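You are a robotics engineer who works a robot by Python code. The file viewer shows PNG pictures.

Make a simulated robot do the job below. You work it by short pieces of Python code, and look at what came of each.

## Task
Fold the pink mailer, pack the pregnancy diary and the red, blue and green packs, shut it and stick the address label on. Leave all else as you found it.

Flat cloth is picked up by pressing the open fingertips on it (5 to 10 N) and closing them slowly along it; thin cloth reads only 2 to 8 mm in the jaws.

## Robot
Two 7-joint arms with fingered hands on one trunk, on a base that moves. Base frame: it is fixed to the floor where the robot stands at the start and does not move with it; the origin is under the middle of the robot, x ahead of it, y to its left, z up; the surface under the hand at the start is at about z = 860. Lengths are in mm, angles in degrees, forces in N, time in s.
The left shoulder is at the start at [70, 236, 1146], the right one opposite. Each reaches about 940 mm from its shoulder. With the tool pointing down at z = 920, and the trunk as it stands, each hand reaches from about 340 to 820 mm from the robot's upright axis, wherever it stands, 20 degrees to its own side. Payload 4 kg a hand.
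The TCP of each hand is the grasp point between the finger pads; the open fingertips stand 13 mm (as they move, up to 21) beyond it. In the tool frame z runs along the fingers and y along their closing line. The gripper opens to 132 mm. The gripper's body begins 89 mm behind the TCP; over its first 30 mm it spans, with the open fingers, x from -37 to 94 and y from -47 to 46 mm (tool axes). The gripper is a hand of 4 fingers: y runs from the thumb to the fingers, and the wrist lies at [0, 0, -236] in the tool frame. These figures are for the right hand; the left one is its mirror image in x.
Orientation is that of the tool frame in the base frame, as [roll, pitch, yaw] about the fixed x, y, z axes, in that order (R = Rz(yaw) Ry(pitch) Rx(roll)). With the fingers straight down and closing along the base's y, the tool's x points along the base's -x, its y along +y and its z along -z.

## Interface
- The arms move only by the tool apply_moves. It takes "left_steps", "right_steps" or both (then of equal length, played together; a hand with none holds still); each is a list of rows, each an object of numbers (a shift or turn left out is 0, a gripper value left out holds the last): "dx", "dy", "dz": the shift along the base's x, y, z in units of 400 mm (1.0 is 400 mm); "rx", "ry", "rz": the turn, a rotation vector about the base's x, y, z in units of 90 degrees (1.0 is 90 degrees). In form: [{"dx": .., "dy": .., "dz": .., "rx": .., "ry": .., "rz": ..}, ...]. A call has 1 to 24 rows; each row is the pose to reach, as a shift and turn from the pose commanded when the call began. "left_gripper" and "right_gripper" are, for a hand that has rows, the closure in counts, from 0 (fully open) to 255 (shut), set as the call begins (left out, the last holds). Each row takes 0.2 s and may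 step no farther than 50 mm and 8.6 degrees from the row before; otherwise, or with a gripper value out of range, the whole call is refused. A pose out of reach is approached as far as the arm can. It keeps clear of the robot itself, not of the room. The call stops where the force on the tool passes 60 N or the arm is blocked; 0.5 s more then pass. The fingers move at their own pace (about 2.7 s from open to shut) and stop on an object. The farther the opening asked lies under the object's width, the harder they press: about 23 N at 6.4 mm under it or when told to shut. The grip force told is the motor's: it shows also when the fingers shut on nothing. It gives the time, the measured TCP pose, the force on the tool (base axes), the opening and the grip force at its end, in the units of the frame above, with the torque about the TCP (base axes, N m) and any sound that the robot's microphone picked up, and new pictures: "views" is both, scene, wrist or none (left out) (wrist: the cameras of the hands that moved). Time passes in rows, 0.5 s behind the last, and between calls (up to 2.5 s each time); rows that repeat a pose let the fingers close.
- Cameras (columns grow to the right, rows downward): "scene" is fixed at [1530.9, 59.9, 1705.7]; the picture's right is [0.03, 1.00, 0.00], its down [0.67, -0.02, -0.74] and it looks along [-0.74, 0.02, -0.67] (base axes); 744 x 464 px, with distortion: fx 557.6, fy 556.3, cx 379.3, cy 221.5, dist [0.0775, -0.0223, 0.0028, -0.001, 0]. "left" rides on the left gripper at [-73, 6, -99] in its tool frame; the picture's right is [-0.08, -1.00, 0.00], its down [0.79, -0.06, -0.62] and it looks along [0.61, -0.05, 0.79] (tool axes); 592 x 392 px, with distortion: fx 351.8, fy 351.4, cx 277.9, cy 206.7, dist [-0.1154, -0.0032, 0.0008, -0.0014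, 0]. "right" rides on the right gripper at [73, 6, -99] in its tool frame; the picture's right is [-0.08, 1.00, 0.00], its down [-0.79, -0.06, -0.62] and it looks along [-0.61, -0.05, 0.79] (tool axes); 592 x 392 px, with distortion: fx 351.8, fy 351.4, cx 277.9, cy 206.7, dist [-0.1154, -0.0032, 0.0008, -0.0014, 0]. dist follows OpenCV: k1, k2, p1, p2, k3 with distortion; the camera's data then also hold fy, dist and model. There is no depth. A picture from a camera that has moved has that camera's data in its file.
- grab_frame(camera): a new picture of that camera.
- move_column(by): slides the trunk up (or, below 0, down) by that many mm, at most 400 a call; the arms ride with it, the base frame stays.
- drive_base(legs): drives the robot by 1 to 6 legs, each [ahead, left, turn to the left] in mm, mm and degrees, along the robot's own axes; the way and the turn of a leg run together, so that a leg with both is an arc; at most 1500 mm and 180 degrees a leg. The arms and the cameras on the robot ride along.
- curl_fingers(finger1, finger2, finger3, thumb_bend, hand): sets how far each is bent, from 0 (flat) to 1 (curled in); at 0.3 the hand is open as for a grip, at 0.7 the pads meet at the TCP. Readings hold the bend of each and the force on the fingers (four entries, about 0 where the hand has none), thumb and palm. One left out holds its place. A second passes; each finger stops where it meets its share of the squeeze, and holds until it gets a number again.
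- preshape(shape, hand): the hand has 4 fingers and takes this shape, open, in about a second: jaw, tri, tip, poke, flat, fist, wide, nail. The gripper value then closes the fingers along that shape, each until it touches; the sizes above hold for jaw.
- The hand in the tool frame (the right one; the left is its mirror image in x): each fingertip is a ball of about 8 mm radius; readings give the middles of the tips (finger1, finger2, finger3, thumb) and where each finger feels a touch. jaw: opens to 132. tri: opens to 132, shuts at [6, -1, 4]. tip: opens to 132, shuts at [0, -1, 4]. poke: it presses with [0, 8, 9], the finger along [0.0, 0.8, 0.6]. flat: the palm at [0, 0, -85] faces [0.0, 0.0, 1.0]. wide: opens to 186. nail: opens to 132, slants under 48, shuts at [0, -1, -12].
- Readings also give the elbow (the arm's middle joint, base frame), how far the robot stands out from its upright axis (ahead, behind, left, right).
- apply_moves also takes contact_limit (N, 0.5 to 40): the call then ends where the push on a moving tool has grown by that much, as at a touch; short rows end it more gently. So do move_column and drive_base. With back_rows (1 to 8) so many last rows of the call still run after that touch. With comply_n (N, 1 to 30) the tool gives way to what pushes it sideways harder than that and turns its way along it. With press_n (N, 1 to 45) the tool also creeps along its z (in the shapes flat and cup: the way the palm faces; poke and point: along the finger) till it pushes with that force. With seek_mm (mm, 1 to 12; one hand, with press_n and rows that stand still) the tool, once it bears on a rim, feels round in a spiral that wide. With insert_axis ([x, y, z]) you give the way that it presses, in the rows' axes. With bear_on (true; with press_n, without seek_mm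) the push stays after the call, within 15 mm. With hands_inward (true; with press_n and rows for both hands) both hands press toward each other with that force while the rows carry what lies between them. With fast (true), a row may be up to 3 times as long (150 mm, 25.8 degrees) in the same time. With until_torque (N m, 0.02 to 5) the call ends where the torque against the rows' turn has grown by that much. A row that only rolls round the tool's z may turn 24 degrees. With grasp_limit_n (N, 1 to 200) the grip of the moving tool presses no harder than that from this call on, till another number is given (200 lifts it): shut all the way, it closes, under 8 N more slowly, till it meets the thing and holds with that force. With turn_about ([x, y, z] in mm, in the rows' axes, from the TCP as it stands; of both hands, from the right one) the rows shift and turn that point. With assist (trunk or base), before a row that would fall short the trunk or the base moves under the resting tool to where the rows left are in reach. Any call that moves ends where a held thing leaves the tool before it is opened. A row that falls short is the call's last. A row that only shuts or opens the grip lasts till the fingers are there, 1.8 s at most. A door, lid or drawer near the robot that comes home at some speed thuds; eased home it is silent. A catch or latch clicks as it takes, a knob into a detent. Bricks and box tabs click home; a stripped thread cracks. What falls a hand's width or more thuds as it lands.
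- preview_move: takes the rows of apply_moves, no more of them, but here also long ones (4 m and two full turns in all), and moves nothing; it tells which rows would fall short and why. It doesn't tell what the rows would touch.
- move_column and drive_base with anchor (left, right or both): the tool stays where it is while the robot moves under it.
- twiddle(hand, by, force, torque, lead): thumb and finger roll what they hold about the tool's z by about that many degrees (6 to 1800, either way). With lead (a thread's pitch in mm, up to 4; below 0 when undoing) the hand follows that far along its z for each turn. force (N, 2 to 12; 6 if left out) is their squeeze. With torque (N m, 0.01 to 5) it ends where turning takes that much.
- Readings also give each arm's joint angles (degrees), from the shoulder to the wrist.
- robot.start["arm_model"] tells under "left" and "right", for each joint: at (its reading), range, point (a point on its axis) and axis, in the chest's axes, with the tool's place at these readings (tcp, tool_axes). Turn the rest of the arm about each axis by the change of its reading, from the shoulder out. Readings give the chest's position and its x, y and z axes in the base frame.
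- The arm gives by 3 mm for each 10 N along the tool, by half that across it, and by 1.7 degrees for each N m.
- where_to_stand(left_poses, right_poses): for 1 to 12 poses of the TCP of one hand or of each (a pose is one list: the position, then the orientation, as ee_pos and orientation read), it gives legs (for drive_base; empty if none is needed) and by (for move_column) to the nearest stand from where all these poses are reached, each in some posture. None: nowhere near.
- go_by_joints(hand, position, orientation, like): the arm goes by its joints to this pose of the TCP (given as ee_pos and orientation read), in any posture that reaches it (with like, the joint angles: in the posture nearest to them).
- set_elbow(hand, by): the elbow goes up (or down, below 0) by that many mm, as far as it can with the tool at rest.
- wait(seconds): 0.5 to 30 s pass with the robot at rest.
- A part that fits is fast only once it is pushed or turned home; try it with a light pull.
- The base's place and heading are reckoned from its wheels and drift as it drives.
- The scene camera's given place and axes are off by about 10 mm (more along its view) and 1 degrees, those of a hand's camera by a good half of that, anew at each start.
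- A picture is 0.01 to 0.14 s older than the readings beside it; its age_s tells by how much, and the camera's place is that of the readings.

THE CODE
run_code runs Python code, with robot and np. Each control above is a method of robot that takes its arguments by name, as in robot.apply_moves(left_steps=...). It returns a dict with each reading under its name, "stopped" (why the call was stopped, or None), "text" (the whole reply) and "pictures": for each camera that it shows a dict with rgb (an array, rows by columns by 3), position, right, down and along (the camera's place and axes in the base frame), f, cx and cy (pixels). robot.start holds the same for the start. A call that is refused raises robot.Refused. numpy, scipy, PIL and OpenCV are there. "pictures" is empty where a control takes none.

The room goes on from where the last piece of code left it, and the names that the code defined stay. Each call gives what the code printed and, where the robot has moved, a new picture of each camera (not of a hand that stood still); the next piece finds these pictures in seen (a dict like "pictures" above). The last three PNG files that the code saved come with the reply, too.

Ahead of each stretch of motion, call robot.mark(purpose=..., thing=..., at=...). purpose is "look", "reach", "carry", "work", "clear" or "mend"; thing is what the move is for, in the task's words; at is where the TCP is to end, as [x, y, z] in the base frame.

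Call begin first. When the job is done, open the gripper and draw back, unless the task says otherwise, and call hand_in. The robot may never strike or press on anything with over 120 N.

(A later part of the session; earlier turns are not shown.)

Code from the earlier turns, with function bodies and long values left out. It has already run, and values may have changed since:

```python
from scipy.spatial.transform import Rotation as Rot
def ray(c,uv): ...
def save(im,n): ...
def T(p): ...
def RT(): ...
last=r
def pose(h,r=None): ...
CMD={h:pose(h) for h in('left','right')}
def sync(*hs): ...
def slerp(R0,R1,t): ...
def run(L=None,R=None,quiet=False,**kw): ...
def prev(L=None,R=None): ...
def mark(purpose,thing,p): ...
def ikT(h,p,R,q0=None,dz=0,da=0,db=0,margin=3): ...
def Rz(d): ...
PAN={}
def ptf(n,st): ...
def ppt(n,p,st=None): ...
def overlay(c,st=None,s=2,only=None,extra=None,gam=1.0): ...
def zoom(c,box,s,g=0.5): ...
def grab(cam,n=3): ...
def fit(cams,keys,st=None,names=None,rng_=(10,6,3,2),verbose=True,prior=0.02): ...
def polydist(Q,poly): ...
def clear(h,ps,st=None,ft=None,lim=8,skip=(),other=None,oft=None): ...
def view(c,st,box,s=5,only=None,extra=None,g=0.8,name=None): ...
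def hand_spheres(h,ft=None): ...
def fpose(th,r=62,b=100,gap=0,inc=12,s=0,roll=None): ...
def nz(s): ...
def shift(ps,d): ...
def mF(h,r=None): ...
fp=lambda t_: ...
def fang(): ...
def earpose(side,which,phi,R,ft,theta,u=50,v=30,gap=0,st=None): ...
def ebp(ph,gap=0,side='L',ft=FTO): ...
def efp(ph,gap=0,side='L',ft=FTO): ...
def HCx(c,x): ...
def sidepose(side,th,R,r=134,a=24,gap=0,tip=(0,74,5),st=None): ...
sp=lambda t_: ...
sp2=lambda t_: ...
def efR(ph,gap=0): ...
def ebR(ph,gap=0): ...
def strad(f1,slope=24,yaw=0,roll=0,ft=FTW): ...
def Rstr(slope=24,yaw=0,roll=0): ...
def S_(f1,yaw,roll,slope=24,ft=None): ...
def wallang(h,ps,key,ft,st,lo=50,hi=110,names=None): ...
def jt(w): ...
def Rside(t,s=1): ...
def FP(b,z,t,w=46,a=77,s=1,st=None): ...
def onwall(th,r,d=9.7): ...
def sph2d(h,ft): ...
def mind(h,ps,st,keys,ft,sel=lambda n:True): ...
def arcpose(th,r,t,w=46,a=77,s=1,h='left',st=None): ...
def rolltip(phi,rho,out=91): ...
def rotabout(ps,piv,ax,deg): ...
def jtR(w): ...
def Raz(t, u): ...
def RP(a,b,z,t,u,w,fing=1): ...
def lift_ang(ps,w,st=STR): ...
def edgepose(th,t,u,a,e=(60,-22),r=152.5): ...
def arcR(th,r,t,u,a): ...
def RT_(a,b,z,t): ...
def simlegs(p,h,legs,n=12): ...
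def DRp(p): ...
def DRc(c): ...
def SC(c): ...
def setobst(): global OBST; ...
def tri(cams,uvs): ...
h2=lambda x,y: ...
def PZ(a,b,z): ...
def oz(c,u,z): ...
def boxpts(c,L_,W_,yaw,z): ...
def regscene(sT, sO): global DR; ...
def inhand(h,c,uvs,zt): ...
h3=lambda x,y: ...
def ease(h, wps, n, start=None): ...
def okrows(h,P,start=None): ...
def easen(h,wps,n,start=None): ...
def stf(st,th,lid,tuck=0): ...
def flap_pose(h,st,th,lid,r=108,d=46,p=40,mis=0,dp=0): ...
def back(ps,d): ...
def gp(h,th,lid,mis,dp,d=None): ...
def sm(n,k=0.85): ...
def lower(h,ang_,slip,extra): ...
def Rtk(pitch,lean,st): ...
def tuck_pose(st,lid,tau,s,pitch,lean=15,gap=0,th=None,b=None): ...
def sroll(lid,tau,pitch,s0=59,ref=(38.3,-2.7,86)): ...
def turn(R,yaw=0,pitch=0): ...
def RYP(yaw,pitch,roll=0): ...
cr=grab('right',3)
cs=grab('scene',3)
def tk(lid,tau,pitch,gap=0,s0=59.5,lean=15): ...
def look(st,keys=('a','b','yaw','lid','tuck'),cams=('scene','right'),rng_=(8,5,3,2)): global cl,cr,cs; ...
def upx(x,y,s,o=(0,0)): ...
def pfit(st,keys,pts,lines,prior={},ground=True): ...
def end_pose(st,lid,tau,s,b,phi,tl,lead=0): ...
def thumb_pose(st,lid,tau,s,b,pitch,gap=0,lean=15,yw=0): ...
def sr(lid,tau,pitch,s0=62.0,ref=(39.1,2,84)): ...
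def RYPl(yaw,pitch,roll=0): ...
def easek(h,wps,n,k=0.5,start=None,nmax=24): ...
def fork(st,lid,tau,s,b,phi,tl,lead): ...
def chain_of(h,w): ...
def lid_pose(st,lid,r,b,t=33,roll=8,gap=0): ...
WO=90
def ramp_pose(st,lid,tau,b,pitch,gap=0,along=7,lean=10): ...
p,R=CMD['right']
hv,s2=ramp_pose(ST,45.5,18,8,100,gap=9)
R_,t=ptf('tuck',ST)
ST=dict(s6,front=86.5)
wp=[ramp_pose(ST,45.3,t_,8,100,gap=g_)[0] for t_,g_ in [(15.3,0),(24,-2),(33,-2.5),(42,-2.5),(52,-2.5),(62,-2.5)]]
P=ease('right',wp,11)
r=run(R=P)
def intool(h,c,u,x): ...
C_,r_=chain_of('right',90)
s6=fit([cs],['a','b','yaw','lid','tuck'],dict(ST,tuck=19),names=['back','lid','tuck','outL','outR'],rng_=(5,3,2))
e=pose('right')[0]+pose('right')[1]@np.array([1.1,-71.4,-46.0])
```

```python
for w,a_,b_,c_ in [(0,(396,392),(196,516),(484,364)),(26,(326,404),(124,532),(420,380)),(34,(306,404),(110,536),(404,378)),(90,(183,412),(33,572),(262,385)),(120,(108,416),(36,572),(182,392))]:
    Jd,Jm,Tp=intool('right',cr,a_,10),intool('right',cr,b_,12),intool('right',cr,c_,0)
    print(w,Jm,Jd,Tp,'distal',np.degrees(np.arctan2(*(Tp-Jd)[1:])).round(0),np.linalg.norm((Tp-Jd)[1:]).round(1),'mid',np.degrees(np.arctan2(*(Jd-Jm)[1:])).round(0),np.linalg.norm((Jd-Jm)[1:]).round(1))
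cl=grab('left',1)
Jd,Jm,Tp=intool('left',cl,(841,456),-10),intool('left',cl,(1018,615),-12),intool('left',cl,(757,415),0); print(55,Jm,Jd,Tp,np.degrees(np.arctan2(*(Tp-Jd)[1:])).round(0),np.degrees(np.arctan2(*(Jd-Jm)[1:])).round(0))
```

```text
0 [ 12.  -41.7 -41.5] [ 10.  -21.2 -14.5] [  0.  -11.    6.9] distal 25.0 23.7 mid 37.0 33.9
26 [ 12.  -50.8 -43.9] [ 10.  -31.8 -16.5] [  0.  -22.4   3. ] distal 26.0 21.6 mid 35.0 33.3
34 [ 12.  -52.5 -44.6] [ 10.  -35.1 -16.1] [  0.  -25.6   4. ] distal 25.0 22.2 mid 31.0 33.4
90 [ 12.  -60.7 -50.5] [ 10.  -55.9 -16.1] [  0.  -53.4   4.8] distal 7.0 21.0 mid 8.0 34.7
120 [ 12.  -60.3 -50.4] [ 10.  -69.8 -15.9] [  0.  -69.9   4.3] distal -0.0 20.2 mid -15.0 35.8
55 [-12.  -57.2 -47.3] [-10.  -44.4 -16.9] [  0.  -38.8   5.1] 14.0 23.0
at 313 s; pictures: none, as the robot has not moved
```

```python
_TW=[0,26,55,90,120]; _TJm=np.array([[-41.7,-42.5],[-50.8,-44.5],[-57,-47.5],[-61.5,-50],[-60.5,-50.4]]); _TJd=np.array([[-21.2,-15.5],[-31.8,-16.3],[-44,-16.5],[-57,-16.2],[-69.8,-15.9]])
def thumb_chain(w):
    f=lambda M:np.array([np.interp(w,_TW,M[:,0]),np.interp(w,_TW,M[:,1])])
    K=[np.array([-30.,-90]),f(_TJm),f(_TJd),np.array([-w/2-10.2,4])]; rr=[12.5,12,10.5,9.5]; o=[]
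    for k in range(3):
        for u in np.arange(6)/6: o.append(([0,*(K[k]+(K[k+1]-K[k])*u)],rr[k] if u==0 else (11,10,9.3)[k]))
    o.append(([0,*K[3]],9.5)); return np.array([x[0] for x in o]),np.array([x[1] for x in o])
def thumb_gap(ps,w,st,n='tuck'):
    C_,r_=thumb_chain(w); X=ps[0]+C_@ps[1].T; R_,t=ptf(n,st); Xl=(X-t)@R_
    d=np.hypot(polydist(Xl[:,:2],PAN[n][3][:,:2]),Xl[:,2])-r_-1; return round(float(d.min()),1),int(d.argmin())
CP=np.array([0,-34,-15.9])
def ramp2(st,lid,tau,pitch,push=0,pdir=48,b=6,lean=10):
    s2=dict(st); s2.update(lid=lid,tuck=tau); e=ppt('tuck',np.array([[444.5,b,-0.8]]),s2)[0]; R=Rtk(pitch,lean,st)
    e=e+Rz(st['yaw'])@np.array([np.cos(np.radians(pdir)),0,-np.sin(np.radians(pdir))])*push
    return (e-R@CP,R),s2
ST.update(a=90.0,lid=45,tuck=16); sync('right'); p,R=CMD['right']
hv,s2=ramp2(ST,45,16,108,push=-8,pdir=55)
wp=[(p+[-5,0,10],R),(np.array([30,hv[0][1],222.]),slerp(R,hv[1],0.8)),hv]
P=easek('right',wp,11,k=0.7); print(hv[0])
for i,b_ in enumerate(P): print(i,b_[0].round(0),[thumb_gap(b_,w,s2) for w in(max(0,90-45*0.2*max(0,i-1)),max(0,90-69*0.2*(i+1)))])
for tau,pt in ((16,108),(40,104),(60,100),(80,96),(95,92)):
    ps,s2=ramp2(ST,45.5,tau,pt); q,ep,er,pp_=ikT('right',*ps); print(tau,ps[0].round(0),np.round(q).astype(int),round(ep),pp_[5].round(0),thumb_gap(ps,0,s2),clear('right',ps,s2,jtR(0),lim=25,other=CMD['left'],oft=last['left_fingertips']))
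pr_=prev(R=P)
```

```text
[ 50.6  27.1 226.8]
0 [ 14.  29. 188.] [(-2.4, 6), (-0.7, 6)]
1 [ 12.  29. 191.] [(0.4, 6), (3.3, 6)]
2 [ 11.  29. 196.] [(5.3, 6), (8.6, 6)]
3 [ 14.  29. 202.] [(5.3, 6), (8.9, 6)]
4 [ 20.  28. 209.] [(3.7, 8), (9.7, 6)]
5 [ 25.  28. 216.] [(3.3, 9), (12.8, 6)]
6 [ 32.  27. 222.] [(3.6, 10), (15.1, 6)]
7 [ 39.  27. 224.] [(1.8, 11), (12.1, 9)]
8 [ 45.  27. 225.] [(1.7, 11), (9.5, 10)]
9 [ 49.  27. 226.] [(2.8, 12), (8.1, 10)]
10 [ 51.  27. 227.] [(4.6, 11), (7.3, 11)]
16 [ 54.  27. 219.] [ 123   16 -117  102  -55   46    2] 0 [123. -18. 440.] (-0.7, 11) tuck/thumb:-7.5 tuck/thumb.tip:20.8
40 [ 45.  28. 190.] [ 121   17 -117  108  -53   37    6] 0 [ 98. -17. 416.] (-0.4, 11) tuck/thumb:-7.3 tuck/thumb.tip:21.0
60 [ 46.  28. 164.] [ 120   17 -118  111  -51   29    8] 0 [ 83. -15. 393.] (-0.2, 11) tuck/thumb:-7.1 tuck/thumb.tip:21.1
80 [ 55.  28. 140.] [ 118   16 -119  112  -50   22    8] 0 [ 76. -15. 371.] (-0.1, 11) tuck/thumb:-6.9 tuck/thumb.tip:21.3
95 [ 67.  27. 124.] [ 117   16 -120  112  -49   16    8] 0 [ 72. -14. 356.] (-0.9, 6) tuck/thumb:-6.7 tuck/thumb.tip:21.4
every row is in reach
right fingertips at the last pose, as now bent (base frame): [[505.0, -228.0, 1093.0], [499.0, -206.0, 1097.0], [492.0, -184.0, 1100.0], [594.0, -172.0, 1064.0]]
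at 313 s; pictures: scene
```

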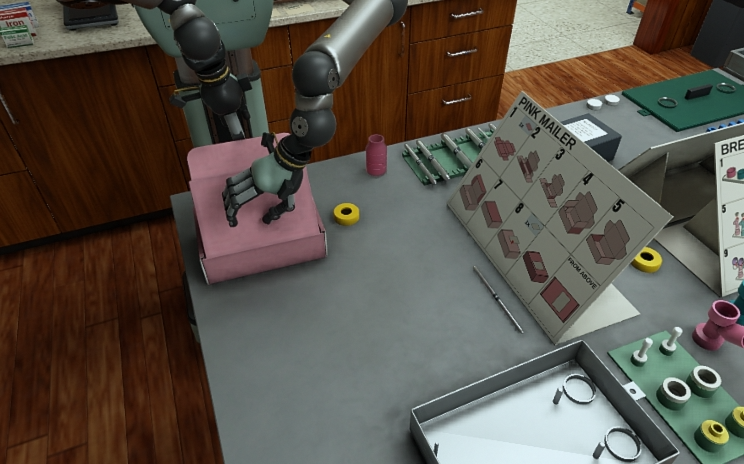

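```python
P=easek('right',wp,13,k=0.7)
mark('mend','tuck flap of the pink mailer',hv[0])
r=run(R=P,right_gripper=255,grasp_limit_n=14)
if not r['stopped'] and r['right_grip_width']<5 and np.linalg.norm(r['right_ft_force'])<3:
    p,R=CMD['right']; dv=Rz(ST['yaw'])@np.array([np.cos(np.radians(55)),0,-np.sin(np.radians(55))])
    mark('work','tuck flap of the pink mailer',p+dv*13)
    r=run(R=[(p+dv*d,R) for d in (5,9,12,15,18)],contact_limit=10)
    print(r['right_fingertips'],r.get('right_touch'),pose('right')[0]-p)
cs=grab('scene',2); cr=grab('right',2); view(cs,dict(ST,tuck=20),(130,80,400,300),s=3,name='s.png'); save(overlay(cr,dict(ST,tuck=20),s=2,gam=0.6),'r.png')
```

```text
t=315.8 stopped: None {'left_touch': [None, None, None, [-5.4, -40.9, 14.5]], 'right_touch': [None, None, None, [2.7, -43.2, -30.3]], "right joints allow a turn about the tool's z of": [180.0, -190.0]}
  L p [226.9  -7.5 144.3] z [-0.19, -0.52, -0.83] y [0.02, -0.85, 0.53] F [ 3.3 -0.3  3.7] w 55.5 g 0.0 ff [0.1, 0.0, 0.1, 0.0, 6.7, 0.0] q [94, 16, -99, 66, -63, 34, 58]
  R p [ 53.1  25.5 227.5] z [-0.31, 0.19, -0.93] y [-0.95, 0.02, 0.32] F [-1.1  0.3  1.2] w 0.1 g 0.0 ff [0.0, 0.0, 0.1, 0.1, 1.5, 0.0] q [124, 17, -116, 102, -56, 47, 1]
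t=317.0 stopped: stopped in row 3 (right hand): the force on the tool changed by as much as was asked; the commanded pose now lies on the row's line, as far along as the tool got {'left_touch': [None, None, None, [-5.9, -43.0, 14.5]], 'right_touch': [None, None, None, [2.4, -39.0, -27.3]], "right joints allow a turn about the tool's z of": [180.0, -190.0], 'stopped in row 3 (right hand)': "the force on the tool changed by as much as was asked; the commanded pose now lies on the row's line, as far along as the tool got"}
  L p [226.7  -7.9 145. ] z [-0.19, -0.52, -0.83] y [0.01, -0.85, 0.53] F [ 1.5 -0.2  1.6] w 56.2 g 0.1 ff [0.0, 0.1, 0.0, 0.0, 2.3, 0.0] q [94, 17, -99, 66, -63, 34, 58]
  R p [ 56.8  26.5 222. ] z [-0.31, 0.19, -0.93] y [-0.95, 0.02, 0.32] F [-0.2 -0.2  2.3] w 0.1 g 14.3 ff [0.0, 0.0, 0.0, 0.1, 1.6, 0.1] q [124, 16, -118, 102, -54, 47, 1]
[[23.2, 2.4, 4.0], [-0.1, 11.2, 6.7], [-23.7, 0.6, 3.5], [0.2, -1.9, 1.9]] [None, None, None, [2.4, -39.0, -27.3]] [ 6.2 -0.6 -4.8]
at 318 s; pictures: scene, right, s.png, r.png
```

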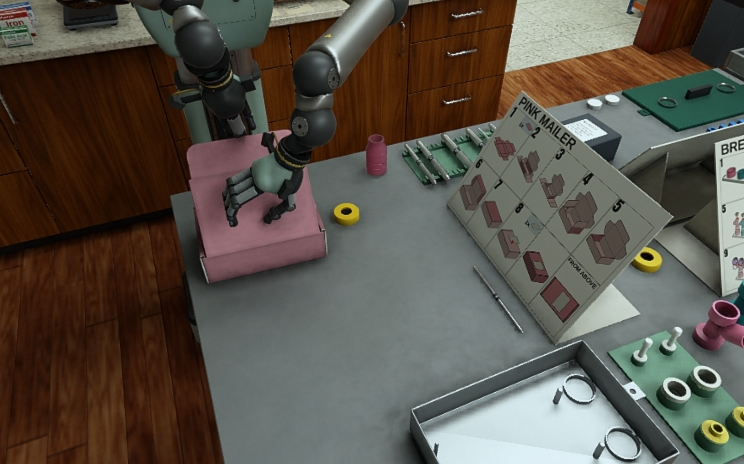

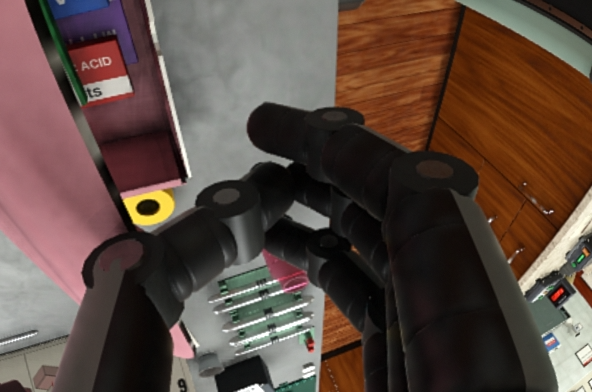

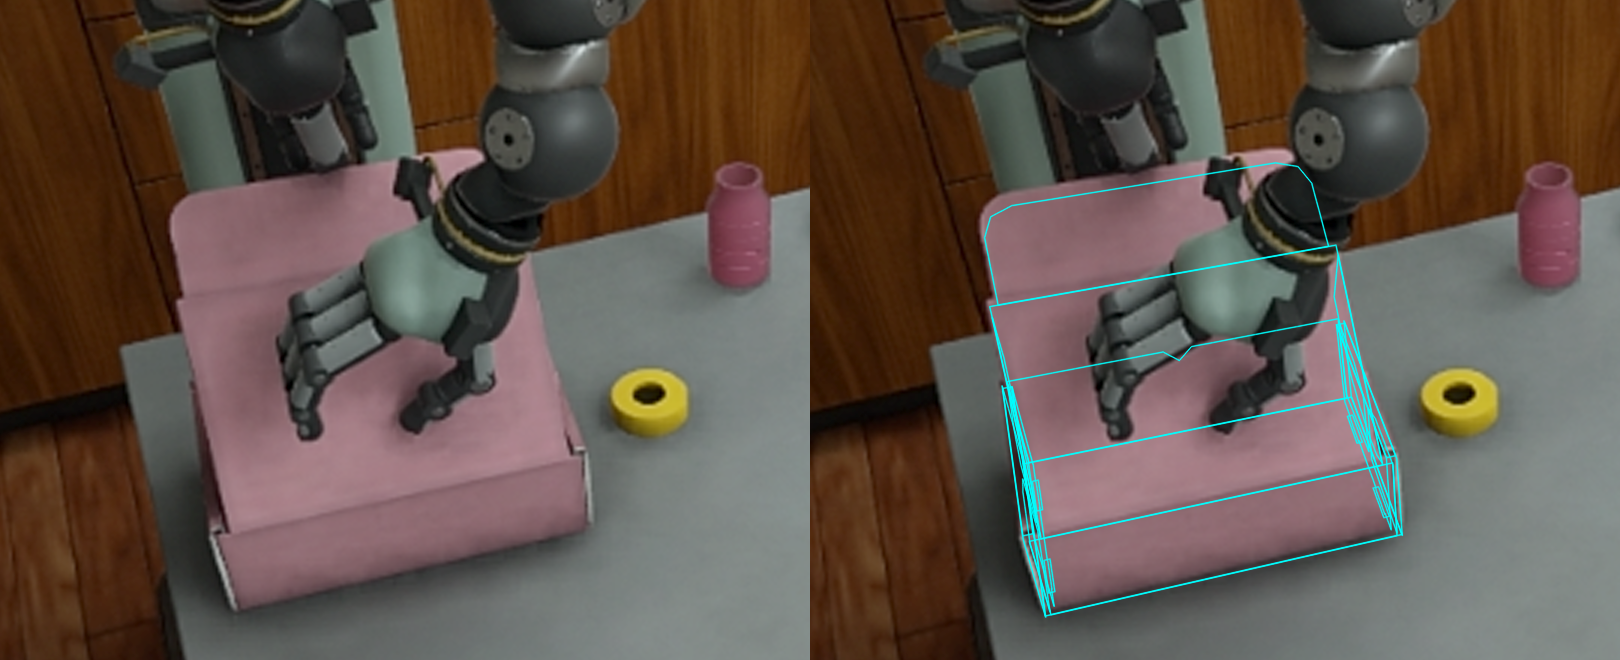

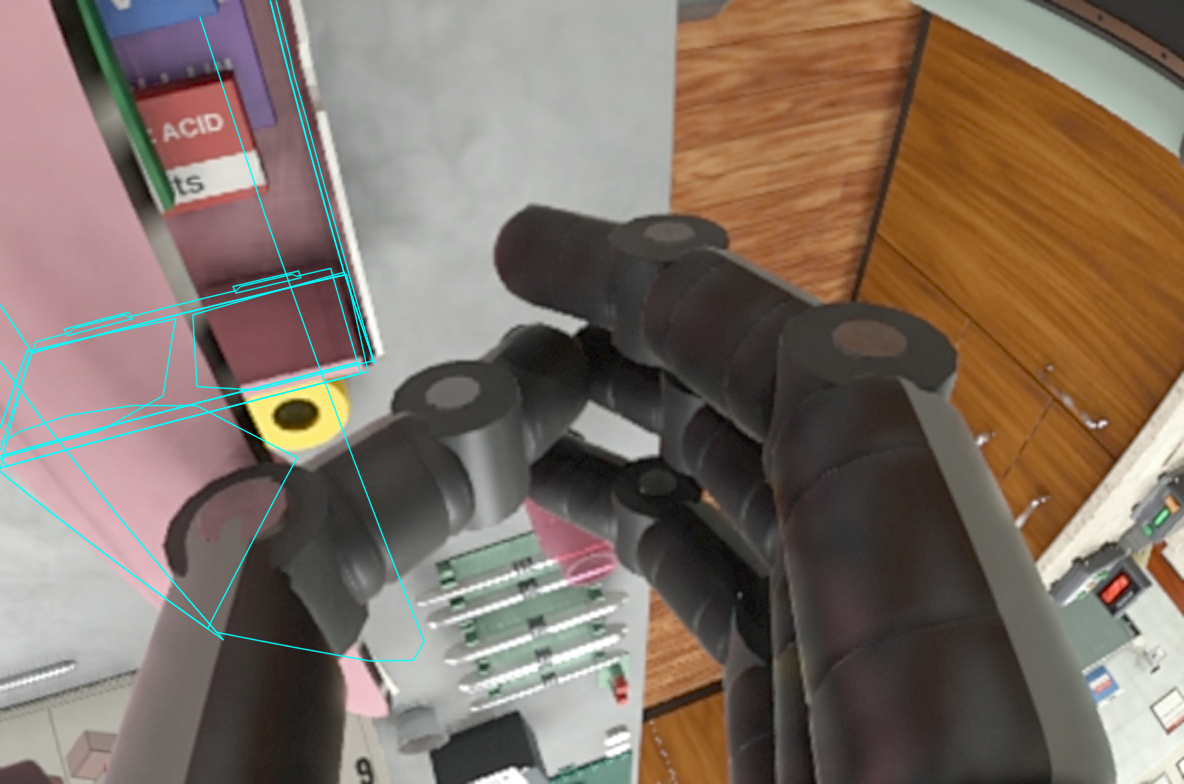

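```python
cs=grab('scene',3); cr=grab('right',3)
s6=fit([cs,cr],['a','b','yaw','lid','tuck'],dict(ST,a=88,lid=41.5,tuck=11.5),names=['front','back','lid','tuck','outL','outR'],rng_=(6,4,3,2))
p,R=pose('right'); CP=np.array([2.4,-39.0,-27.3]); e=p+R@CP
R_,t=ptf('tuck',s6); print('touch in tuck frame',((e-t)@R_-[377,0,0]).round(1))
R_,t=ptf('lid',s6); print('left touch in lid frame',((pose('left')[0]+pose('left')[1]@np.array([-5.9,-43.0,14.5])-[-0.5,4.5,0]-t)@R_-[227.5,0,0]).round(1))
view(cs,s6,(130,80,400,300),s=3,name='s.png'); save(overlay(cr,s6,s=2,gam=0.6),'r.png')
```

```text
{'a': 86.4, 'b': 16.8, 'yaw': -4.2, 'lid': 40.4, 'tuck': 16.2} n 318 med 0.47
touch in tuck frame [64.9  2.5  0. ]
left touch in lid frame [43.6  9.9  0.1]
at 322 s; pictures: s.png, r.png
```

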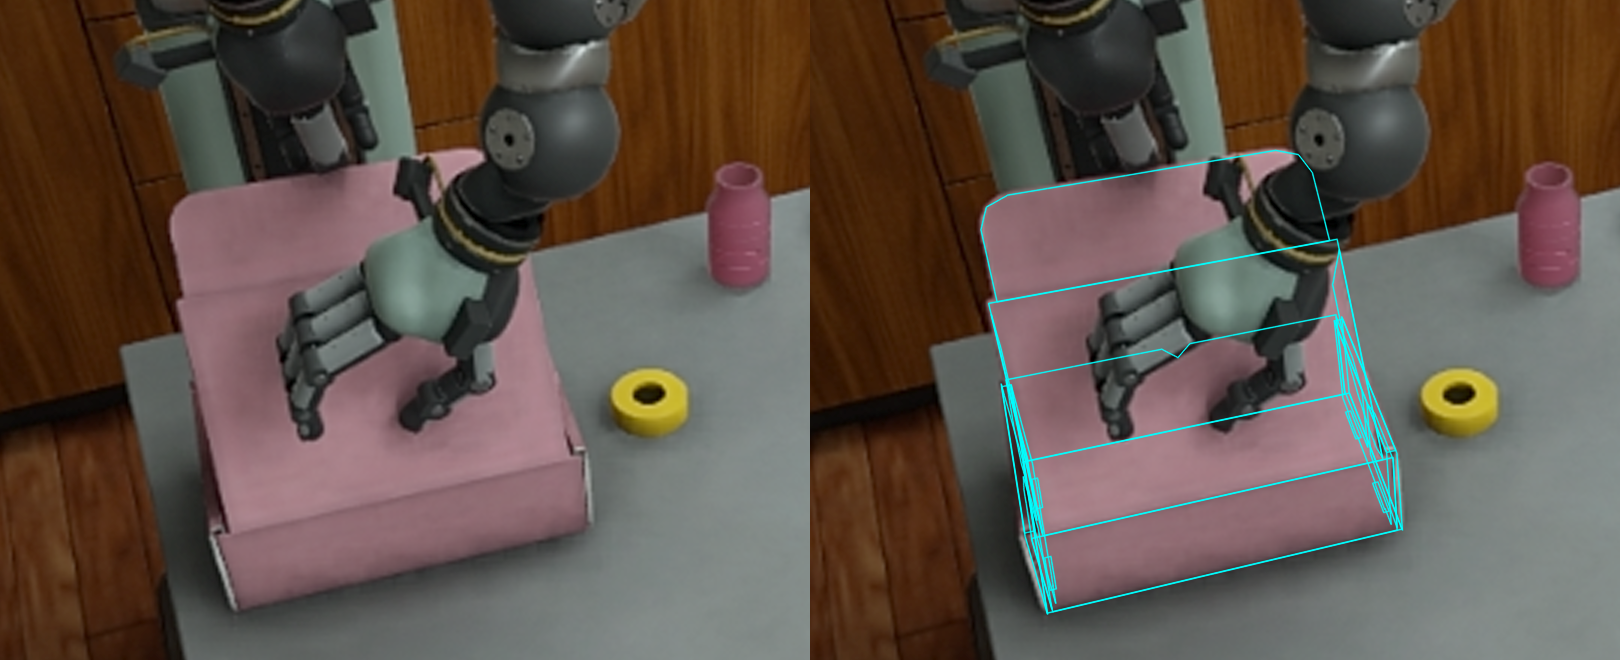

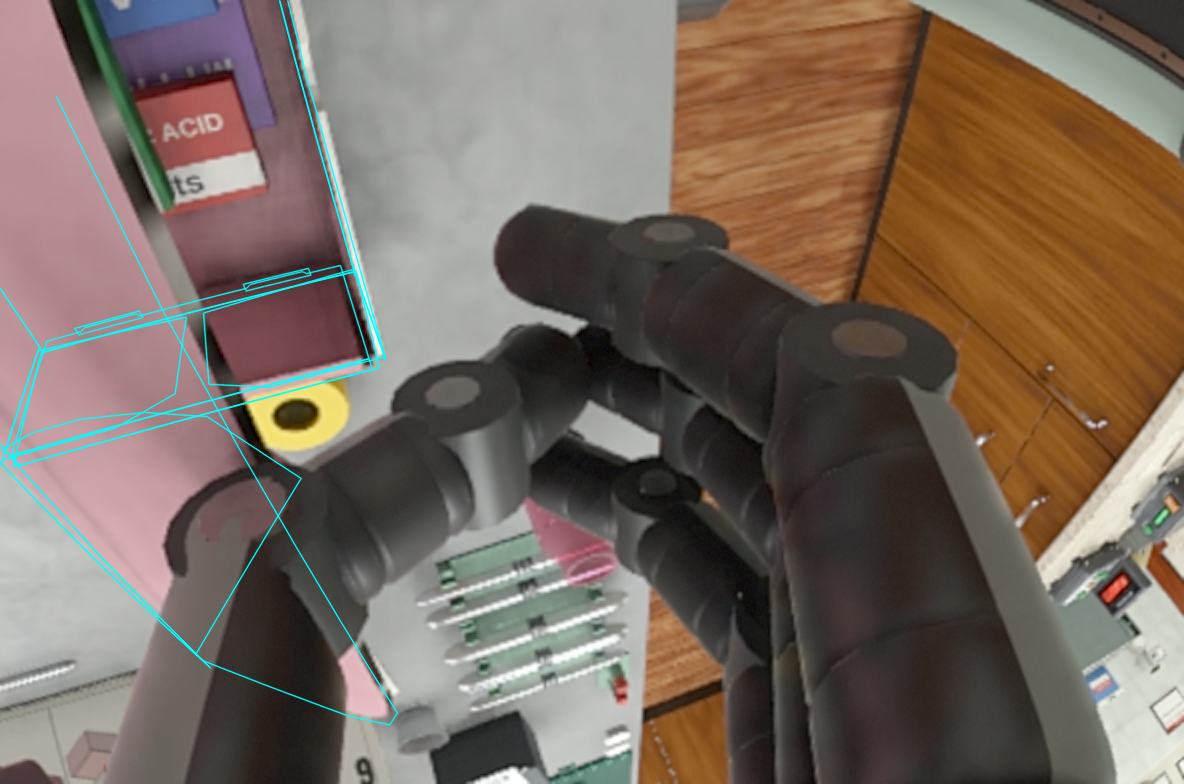

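```python
ST=dict(s6,a=86.8); STL=dict(ST,a=ST['a']-0.5,b=ST['b']+4.5); sync('right')
def edge(st,lid,tau,b=2.5): return ppt('tuck',np.array([[377+65.5,b,0]]),dict(st,lid=lid,tuck=tau))[0]
e0=pose('right')[0]+pose('right')[1]@CP; eo=e0-edge(ST,40.4,16.2); Rnow=pose('right')[1]
axb=Rz(ST['yaw'])@np.array([0,1.,0])
def ramp3(lid,tau,dpitch,push,pdir=50):
    R=Rot.from_rotvec(axb*np.radians(dpitch)).as_matrix()@Rnow
    e=edge(ST,lid,tau)+eo+Rz(ST['yaw'])@np.array([np.cos(np.radians(pdir)),0,-np.sin(np.radians(pdir))])*push
    return (e-R@CP,R)
print(ramp3(40.4,16.2,-10,0)[1][:,2])
wp=[ramp3(*x) for x in [(40.4,16.2,0,4.0),(40.4,22,-1,6.5),(40.6,33,-3,5.5),(41,45,-6,4.5),(41.3,56,-9,4),(41.5,66,-11,3.5)]]
P=ease('right',wp,12)
mark('work','tuck flap of the pink mailer',P[-1][0])
r=run(R=P); print(P[-1][0],r['right_fingertips'],r.get('right_touch'),r.get('left_touch'))
s6=look(dict(ST,tuck=62,lid=42),rng_=(10,6,4,3,2))
```

```text
[-0.1  0.2 -1. ]
t=325.0 stopped: None {'left_touch': [None, None, None, [-5.7, -42.4, 14.1]], 'right_touch': [None, None, None, [1.5, -33.2, -21.5]], "right joints allow a turn about the tool's z of": [170.0, -190.0]}
  L p [226.6  -7.9 146. ] z [-0.19, -0.52, -0.83] y [0.01, -0.85, 0.53] F [-0.3 -0.1  1.6] w 55.9 g 0.1 ff [0.0, 0.1, 0.0, 0.0, 1.3, 0.0] q [94, 16, -99, 66, -63, 34, 58]
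  R p [ 47.8  26.4 153. ] z [-0.13, 0.18, -0.98] y [-0.99, 0.02, 0.14] F [-1.9 -0.3  2.7] w 0.1 g 13.9 ff [0.2, 0.0, 0.0, 0.1, 3.3, 0.1] q [119, 17, -118, 112, -51, 26, 6]
[ 49.   27.1 153.9] [[23.5, 0.5, 2.9], [-0.1, 11.2, 6.7], [-22.5, -0.3, 3.0], [-0.1, -1.1, -0.2]] [None, None, None, [1.5, -33.2, -21.5]] [None, None, None, [-5.7, -42.4, 14.1]]
{'a': 116.3, 'b': 15.1, 'yaw': -4.2, 'lid': 47.0, 'tuck': 48.5} n 258 med 0.32
thumb on tuck [123.6   6.4  26.6]
at 327 s; pictures: scene, right, s.png, r.png
```

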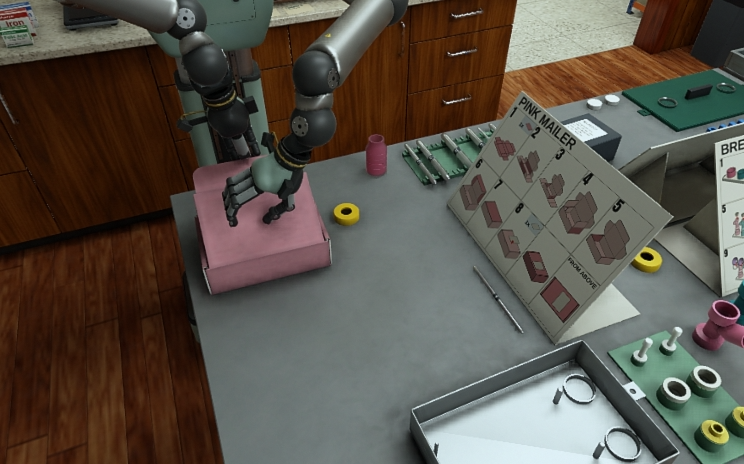

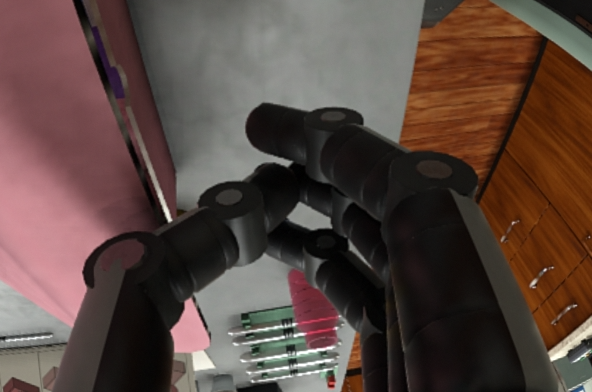

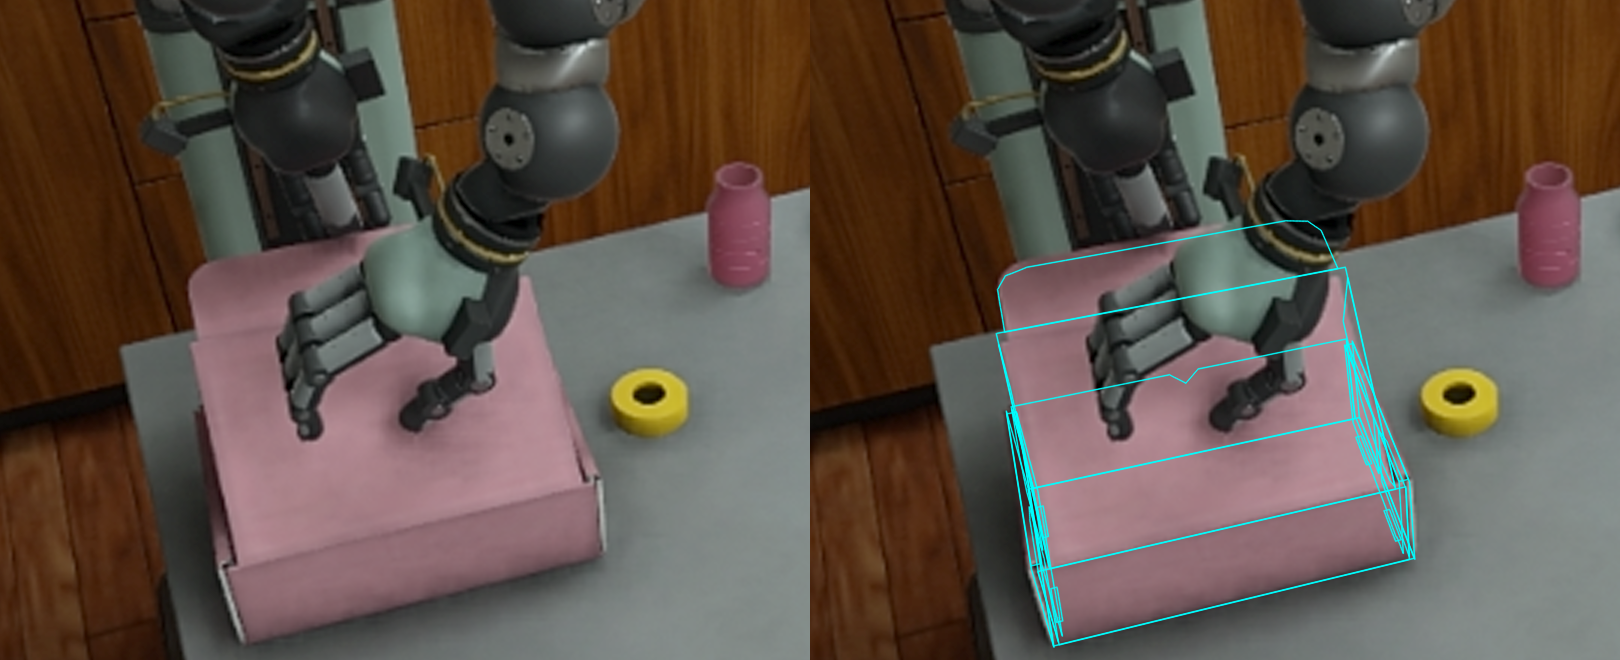

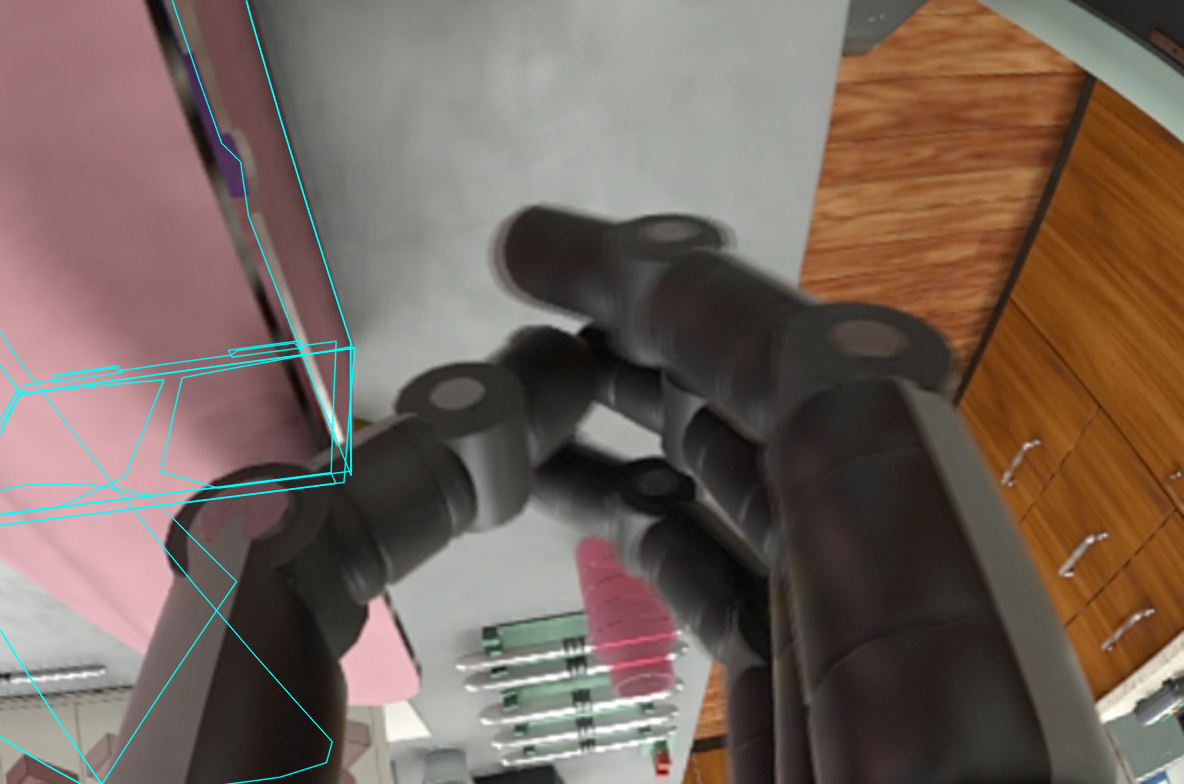

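```python
cs=grab('scene',1); cr=grab('right',1)
s6=fit([cs,cr],['a','b','yaw','lid','tuck'],dict(ST,a=115.5,b=15,yaw=-4.2,lid=59.6,tuck=24),names=['front','back','lid','tuck','outL','outR'],rng_=(6,4,3,2))
p,R=pose('right'); e=p+R@np.array([1.5,-33.2,-21.5])
R_,t=ptf('tuck',s6); print('touch in tuck frame',((e-t)@R_-[377,0,0]).round(1))
R_,t=ptf('lid',s6); print('left touch in lid frame',((pose('left')[0]+pose('left')[1]@np.array([-5.7,-42.4,14.1])-[-0.5,4.5,0]-t)@R_-[227.5,0,0]).round(1))
view(cs,s6,(130,80,400,300),s=3,name='s.png'); save(overlay(cr,s6,s=2,gam=0.6),'r.png')
ST=dict(s6); STL=dict(ST,a=ST['a']-0.5,b=ST['b']+4.5)
THL=np.array([0,-38.3,4.5])
def stop_pose(st,gap,b=4,z=58,roll=8,t=33):
    R=Rz(st['yaw'])@Rot.from_rotvec([0,np.radians(roll),0]).as_matrix()@Rside(t,1)
    c=ppt('back',np.array([[153.5+z-2.5,b,-(1.5+9.5+gap)]]),st)[0]; return c-R@THL,R
for lid in(60,55,50,45):
    ps=stop_pose(STL,0); q,ep,er,pp_=ikT('left',*ps); print(lid,ps[0].round(0),np.round(q).astype(int),round(ep),clear('left',ps,dict(STL,lid=lid),None,lim=20,other=CMD['right'],oft=last['right_fingertips'],skip=('dfL','dfR')))
```

```text
{'a': 117.0, 'b': 16.2, 'yaw': -4.4, 'lid': 59.3, 'tuck': 29.5} n 279 med 0.46
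touch in tuck frame [68.   1.7 -3.9]
left touch in lid frame [67.5  8.3  1.6]
60 [285. -18.  82.] [  89    2 -110   37  -58   46   48] 0 back/thumb:0.4 lid/thumb:0.7 back/thumb.tip:1.1 lid/f1.tip:6.2 lid/thumb.tip:10.6 lid/f1:14.2 back/f1.tip:15.5 back/f2.tip:15.6 lid/f2.tip:15.6
55 [285. -18.  82.] [  89    2 -110   37  -58   46   48] 0 back/thumb:0.4 lid/thumb:0.7 back/thumb.tip:1.1 lid/f1.tip:4.4 lid/thumb.tip:10.6 lid/f1:12.0 back/f1.tip:15.5 lid/f2.tip:15.5 back/f2.tip:15.6
50 [285. -18.  82.] [  89    2 -110   37  -58   46   48] 0 back/thumb:0.4 lid/thumb:0.7 back/thumb.tip:1.1 lid/f1.tip:2.5 lid/f1:9.7 lid/thumb.tip:10.6 lid/f2.tip:15.4 back/f1.tip:15.5 back/f2.tip:15.6
45 [285. -18.  82.] [  89    2 -110   37  -58   46   48] 0 back/thumb:0.4 lid/f1.tip:0.6 lid/thumb:0.7 back/thumb.tip:1.1 lid/f1:7.3 lid/thumb.tip:10.6 lid/cam:13.8 lid/f2.tip:15.0 back/f1.tip:15.5 back/f2.tip:15.6
at 329 s; pictures: s.png, r.png
```

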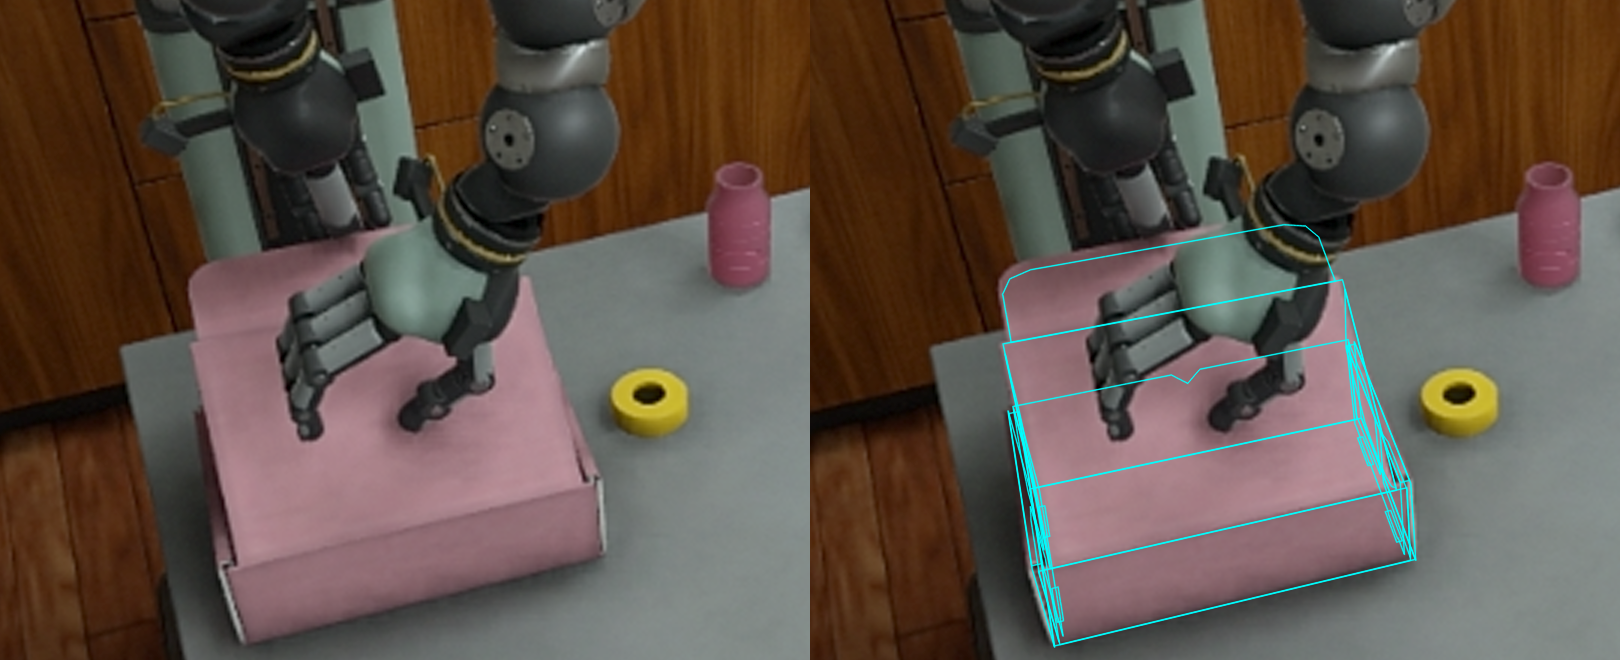

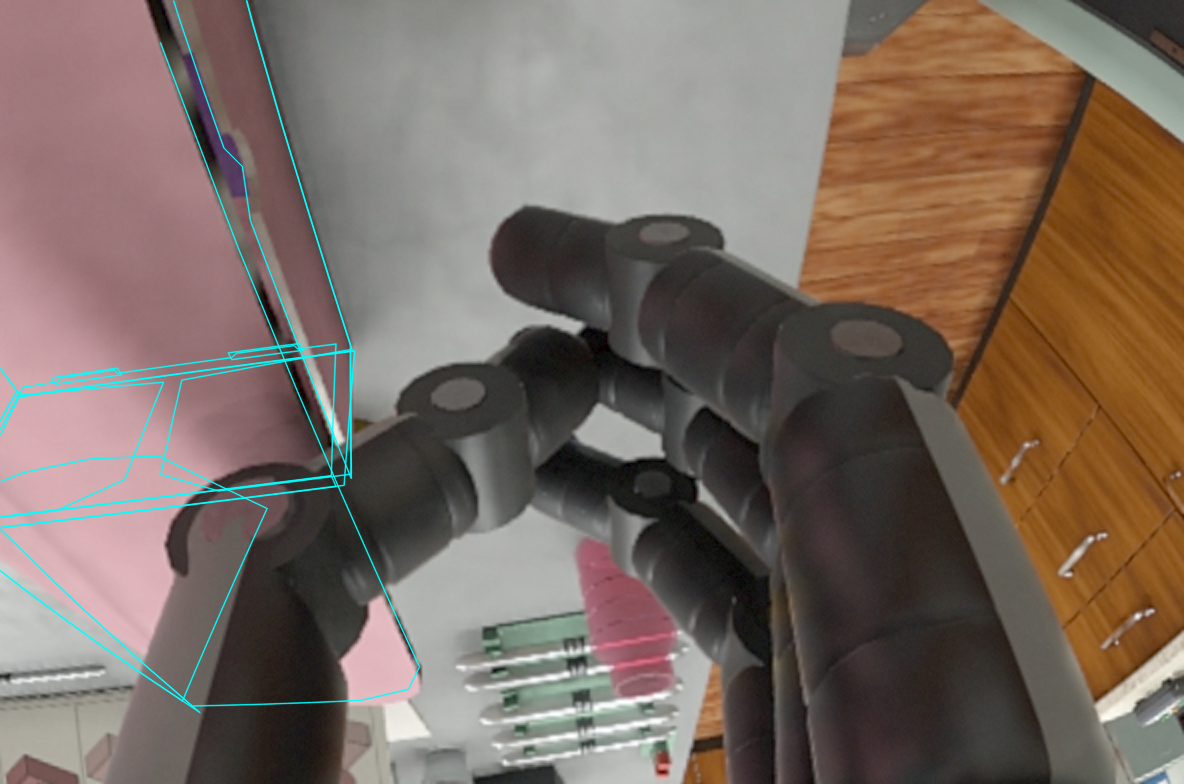

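```python
ST.update(a=116.5,tuck=26.5); STL=dict(ST,a=ST['a']-0.5,b=ST['b']+4.5)
sync('left'); p,R=CMD['left']; hs=stop_pose(STL,9,roll=6)
wp=[(p+[12,0,9],R),(np.array([hs[0][0]+4,hs[0][1],128.]),hs[1]),hs]
P=easek('left',wp,10,k=0.8)
print([(b_[0].round(0).tolist(),clear('left',b_,STL,None,lim=7,other=CMD['right'],oft=last['right_fingertips'],skip=('dfL','dfR'))) for b_ in P])
if 'every row' in prev(L=P)['text']:
    mark('mend','pink mailer',hs[0])
    r=run(L=P); print(r.get('right_touch'),r.get('left_touch'))
    s6=look(dict(ST),rng_=(8,5,3,2))
```

```text
[([229.0, -8.0, 148.0], 'lid/thumb.tip:3.9 lid/thumb:5.1'), ([235.0, -8.0, 152.0], ''), ([246.0, -9.0, 152.0], ''), ([262.0, -12.0, 144.0], ''), ([282.0, -16.0, 135.0], ''), ([296.0, -19.0, 122.0], ''), ([295.0, -19.0, 104.0], ''), ([294.0, -19.0, 91.0], ''), ([293.0, -19.0, 84.0], ''), ([293.0, -19.0, 81.0], '')]
every row is in reach
left fingertips at the last pose, as now bent (base frame): [[777.0, -183.0, 958.0], [799.0, -176.0, 955.0], [820.0, -169.0, 953.0], [777.0, -118.0, 917.0]]
t=334.6 stopped: None {'right_touch': [None, None, None, [1.8, -32.7, -22.0]], "left joints allow a turn about the tool's z of": [260.0, -140.0]}
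  L p [293.9 -19.3  79.2] z [-0.13, -0.54, -0.83] y [-0.01, -0.84, 0.54] F [-0.5 -0.5 -0.1] w 55.5 g 0.1 ff [0.1, 0.0, 0.0, 0.0, 0.0, 0.1] q [89, 3, -110, 38, -57, 44, 48]
  R p [ 48.2  26.  152.9] z [-0.13, 0.18, -0.97] y [-0.99, 0.02, 0.14] F [-1.6 -0.9  1.4] w 0.1 g 14.1 ff [0.1, 0.1, 0.1, 0.1, 1.8, 0.0] q [119, 17, -118, 112, -51, 26, 6]
[None, None, None, [1.8, -32.7, -22.0]] None
{'a': 117.1, 'b': 15.8, 'yaw': -4.4, 'lid': 59.5, 'tuck': 27.4} n 294 med 0.46
thumb on tuck [101.2   5.5  18.6]
at 337 s; pictures: scene, left, s.png, r.png
```

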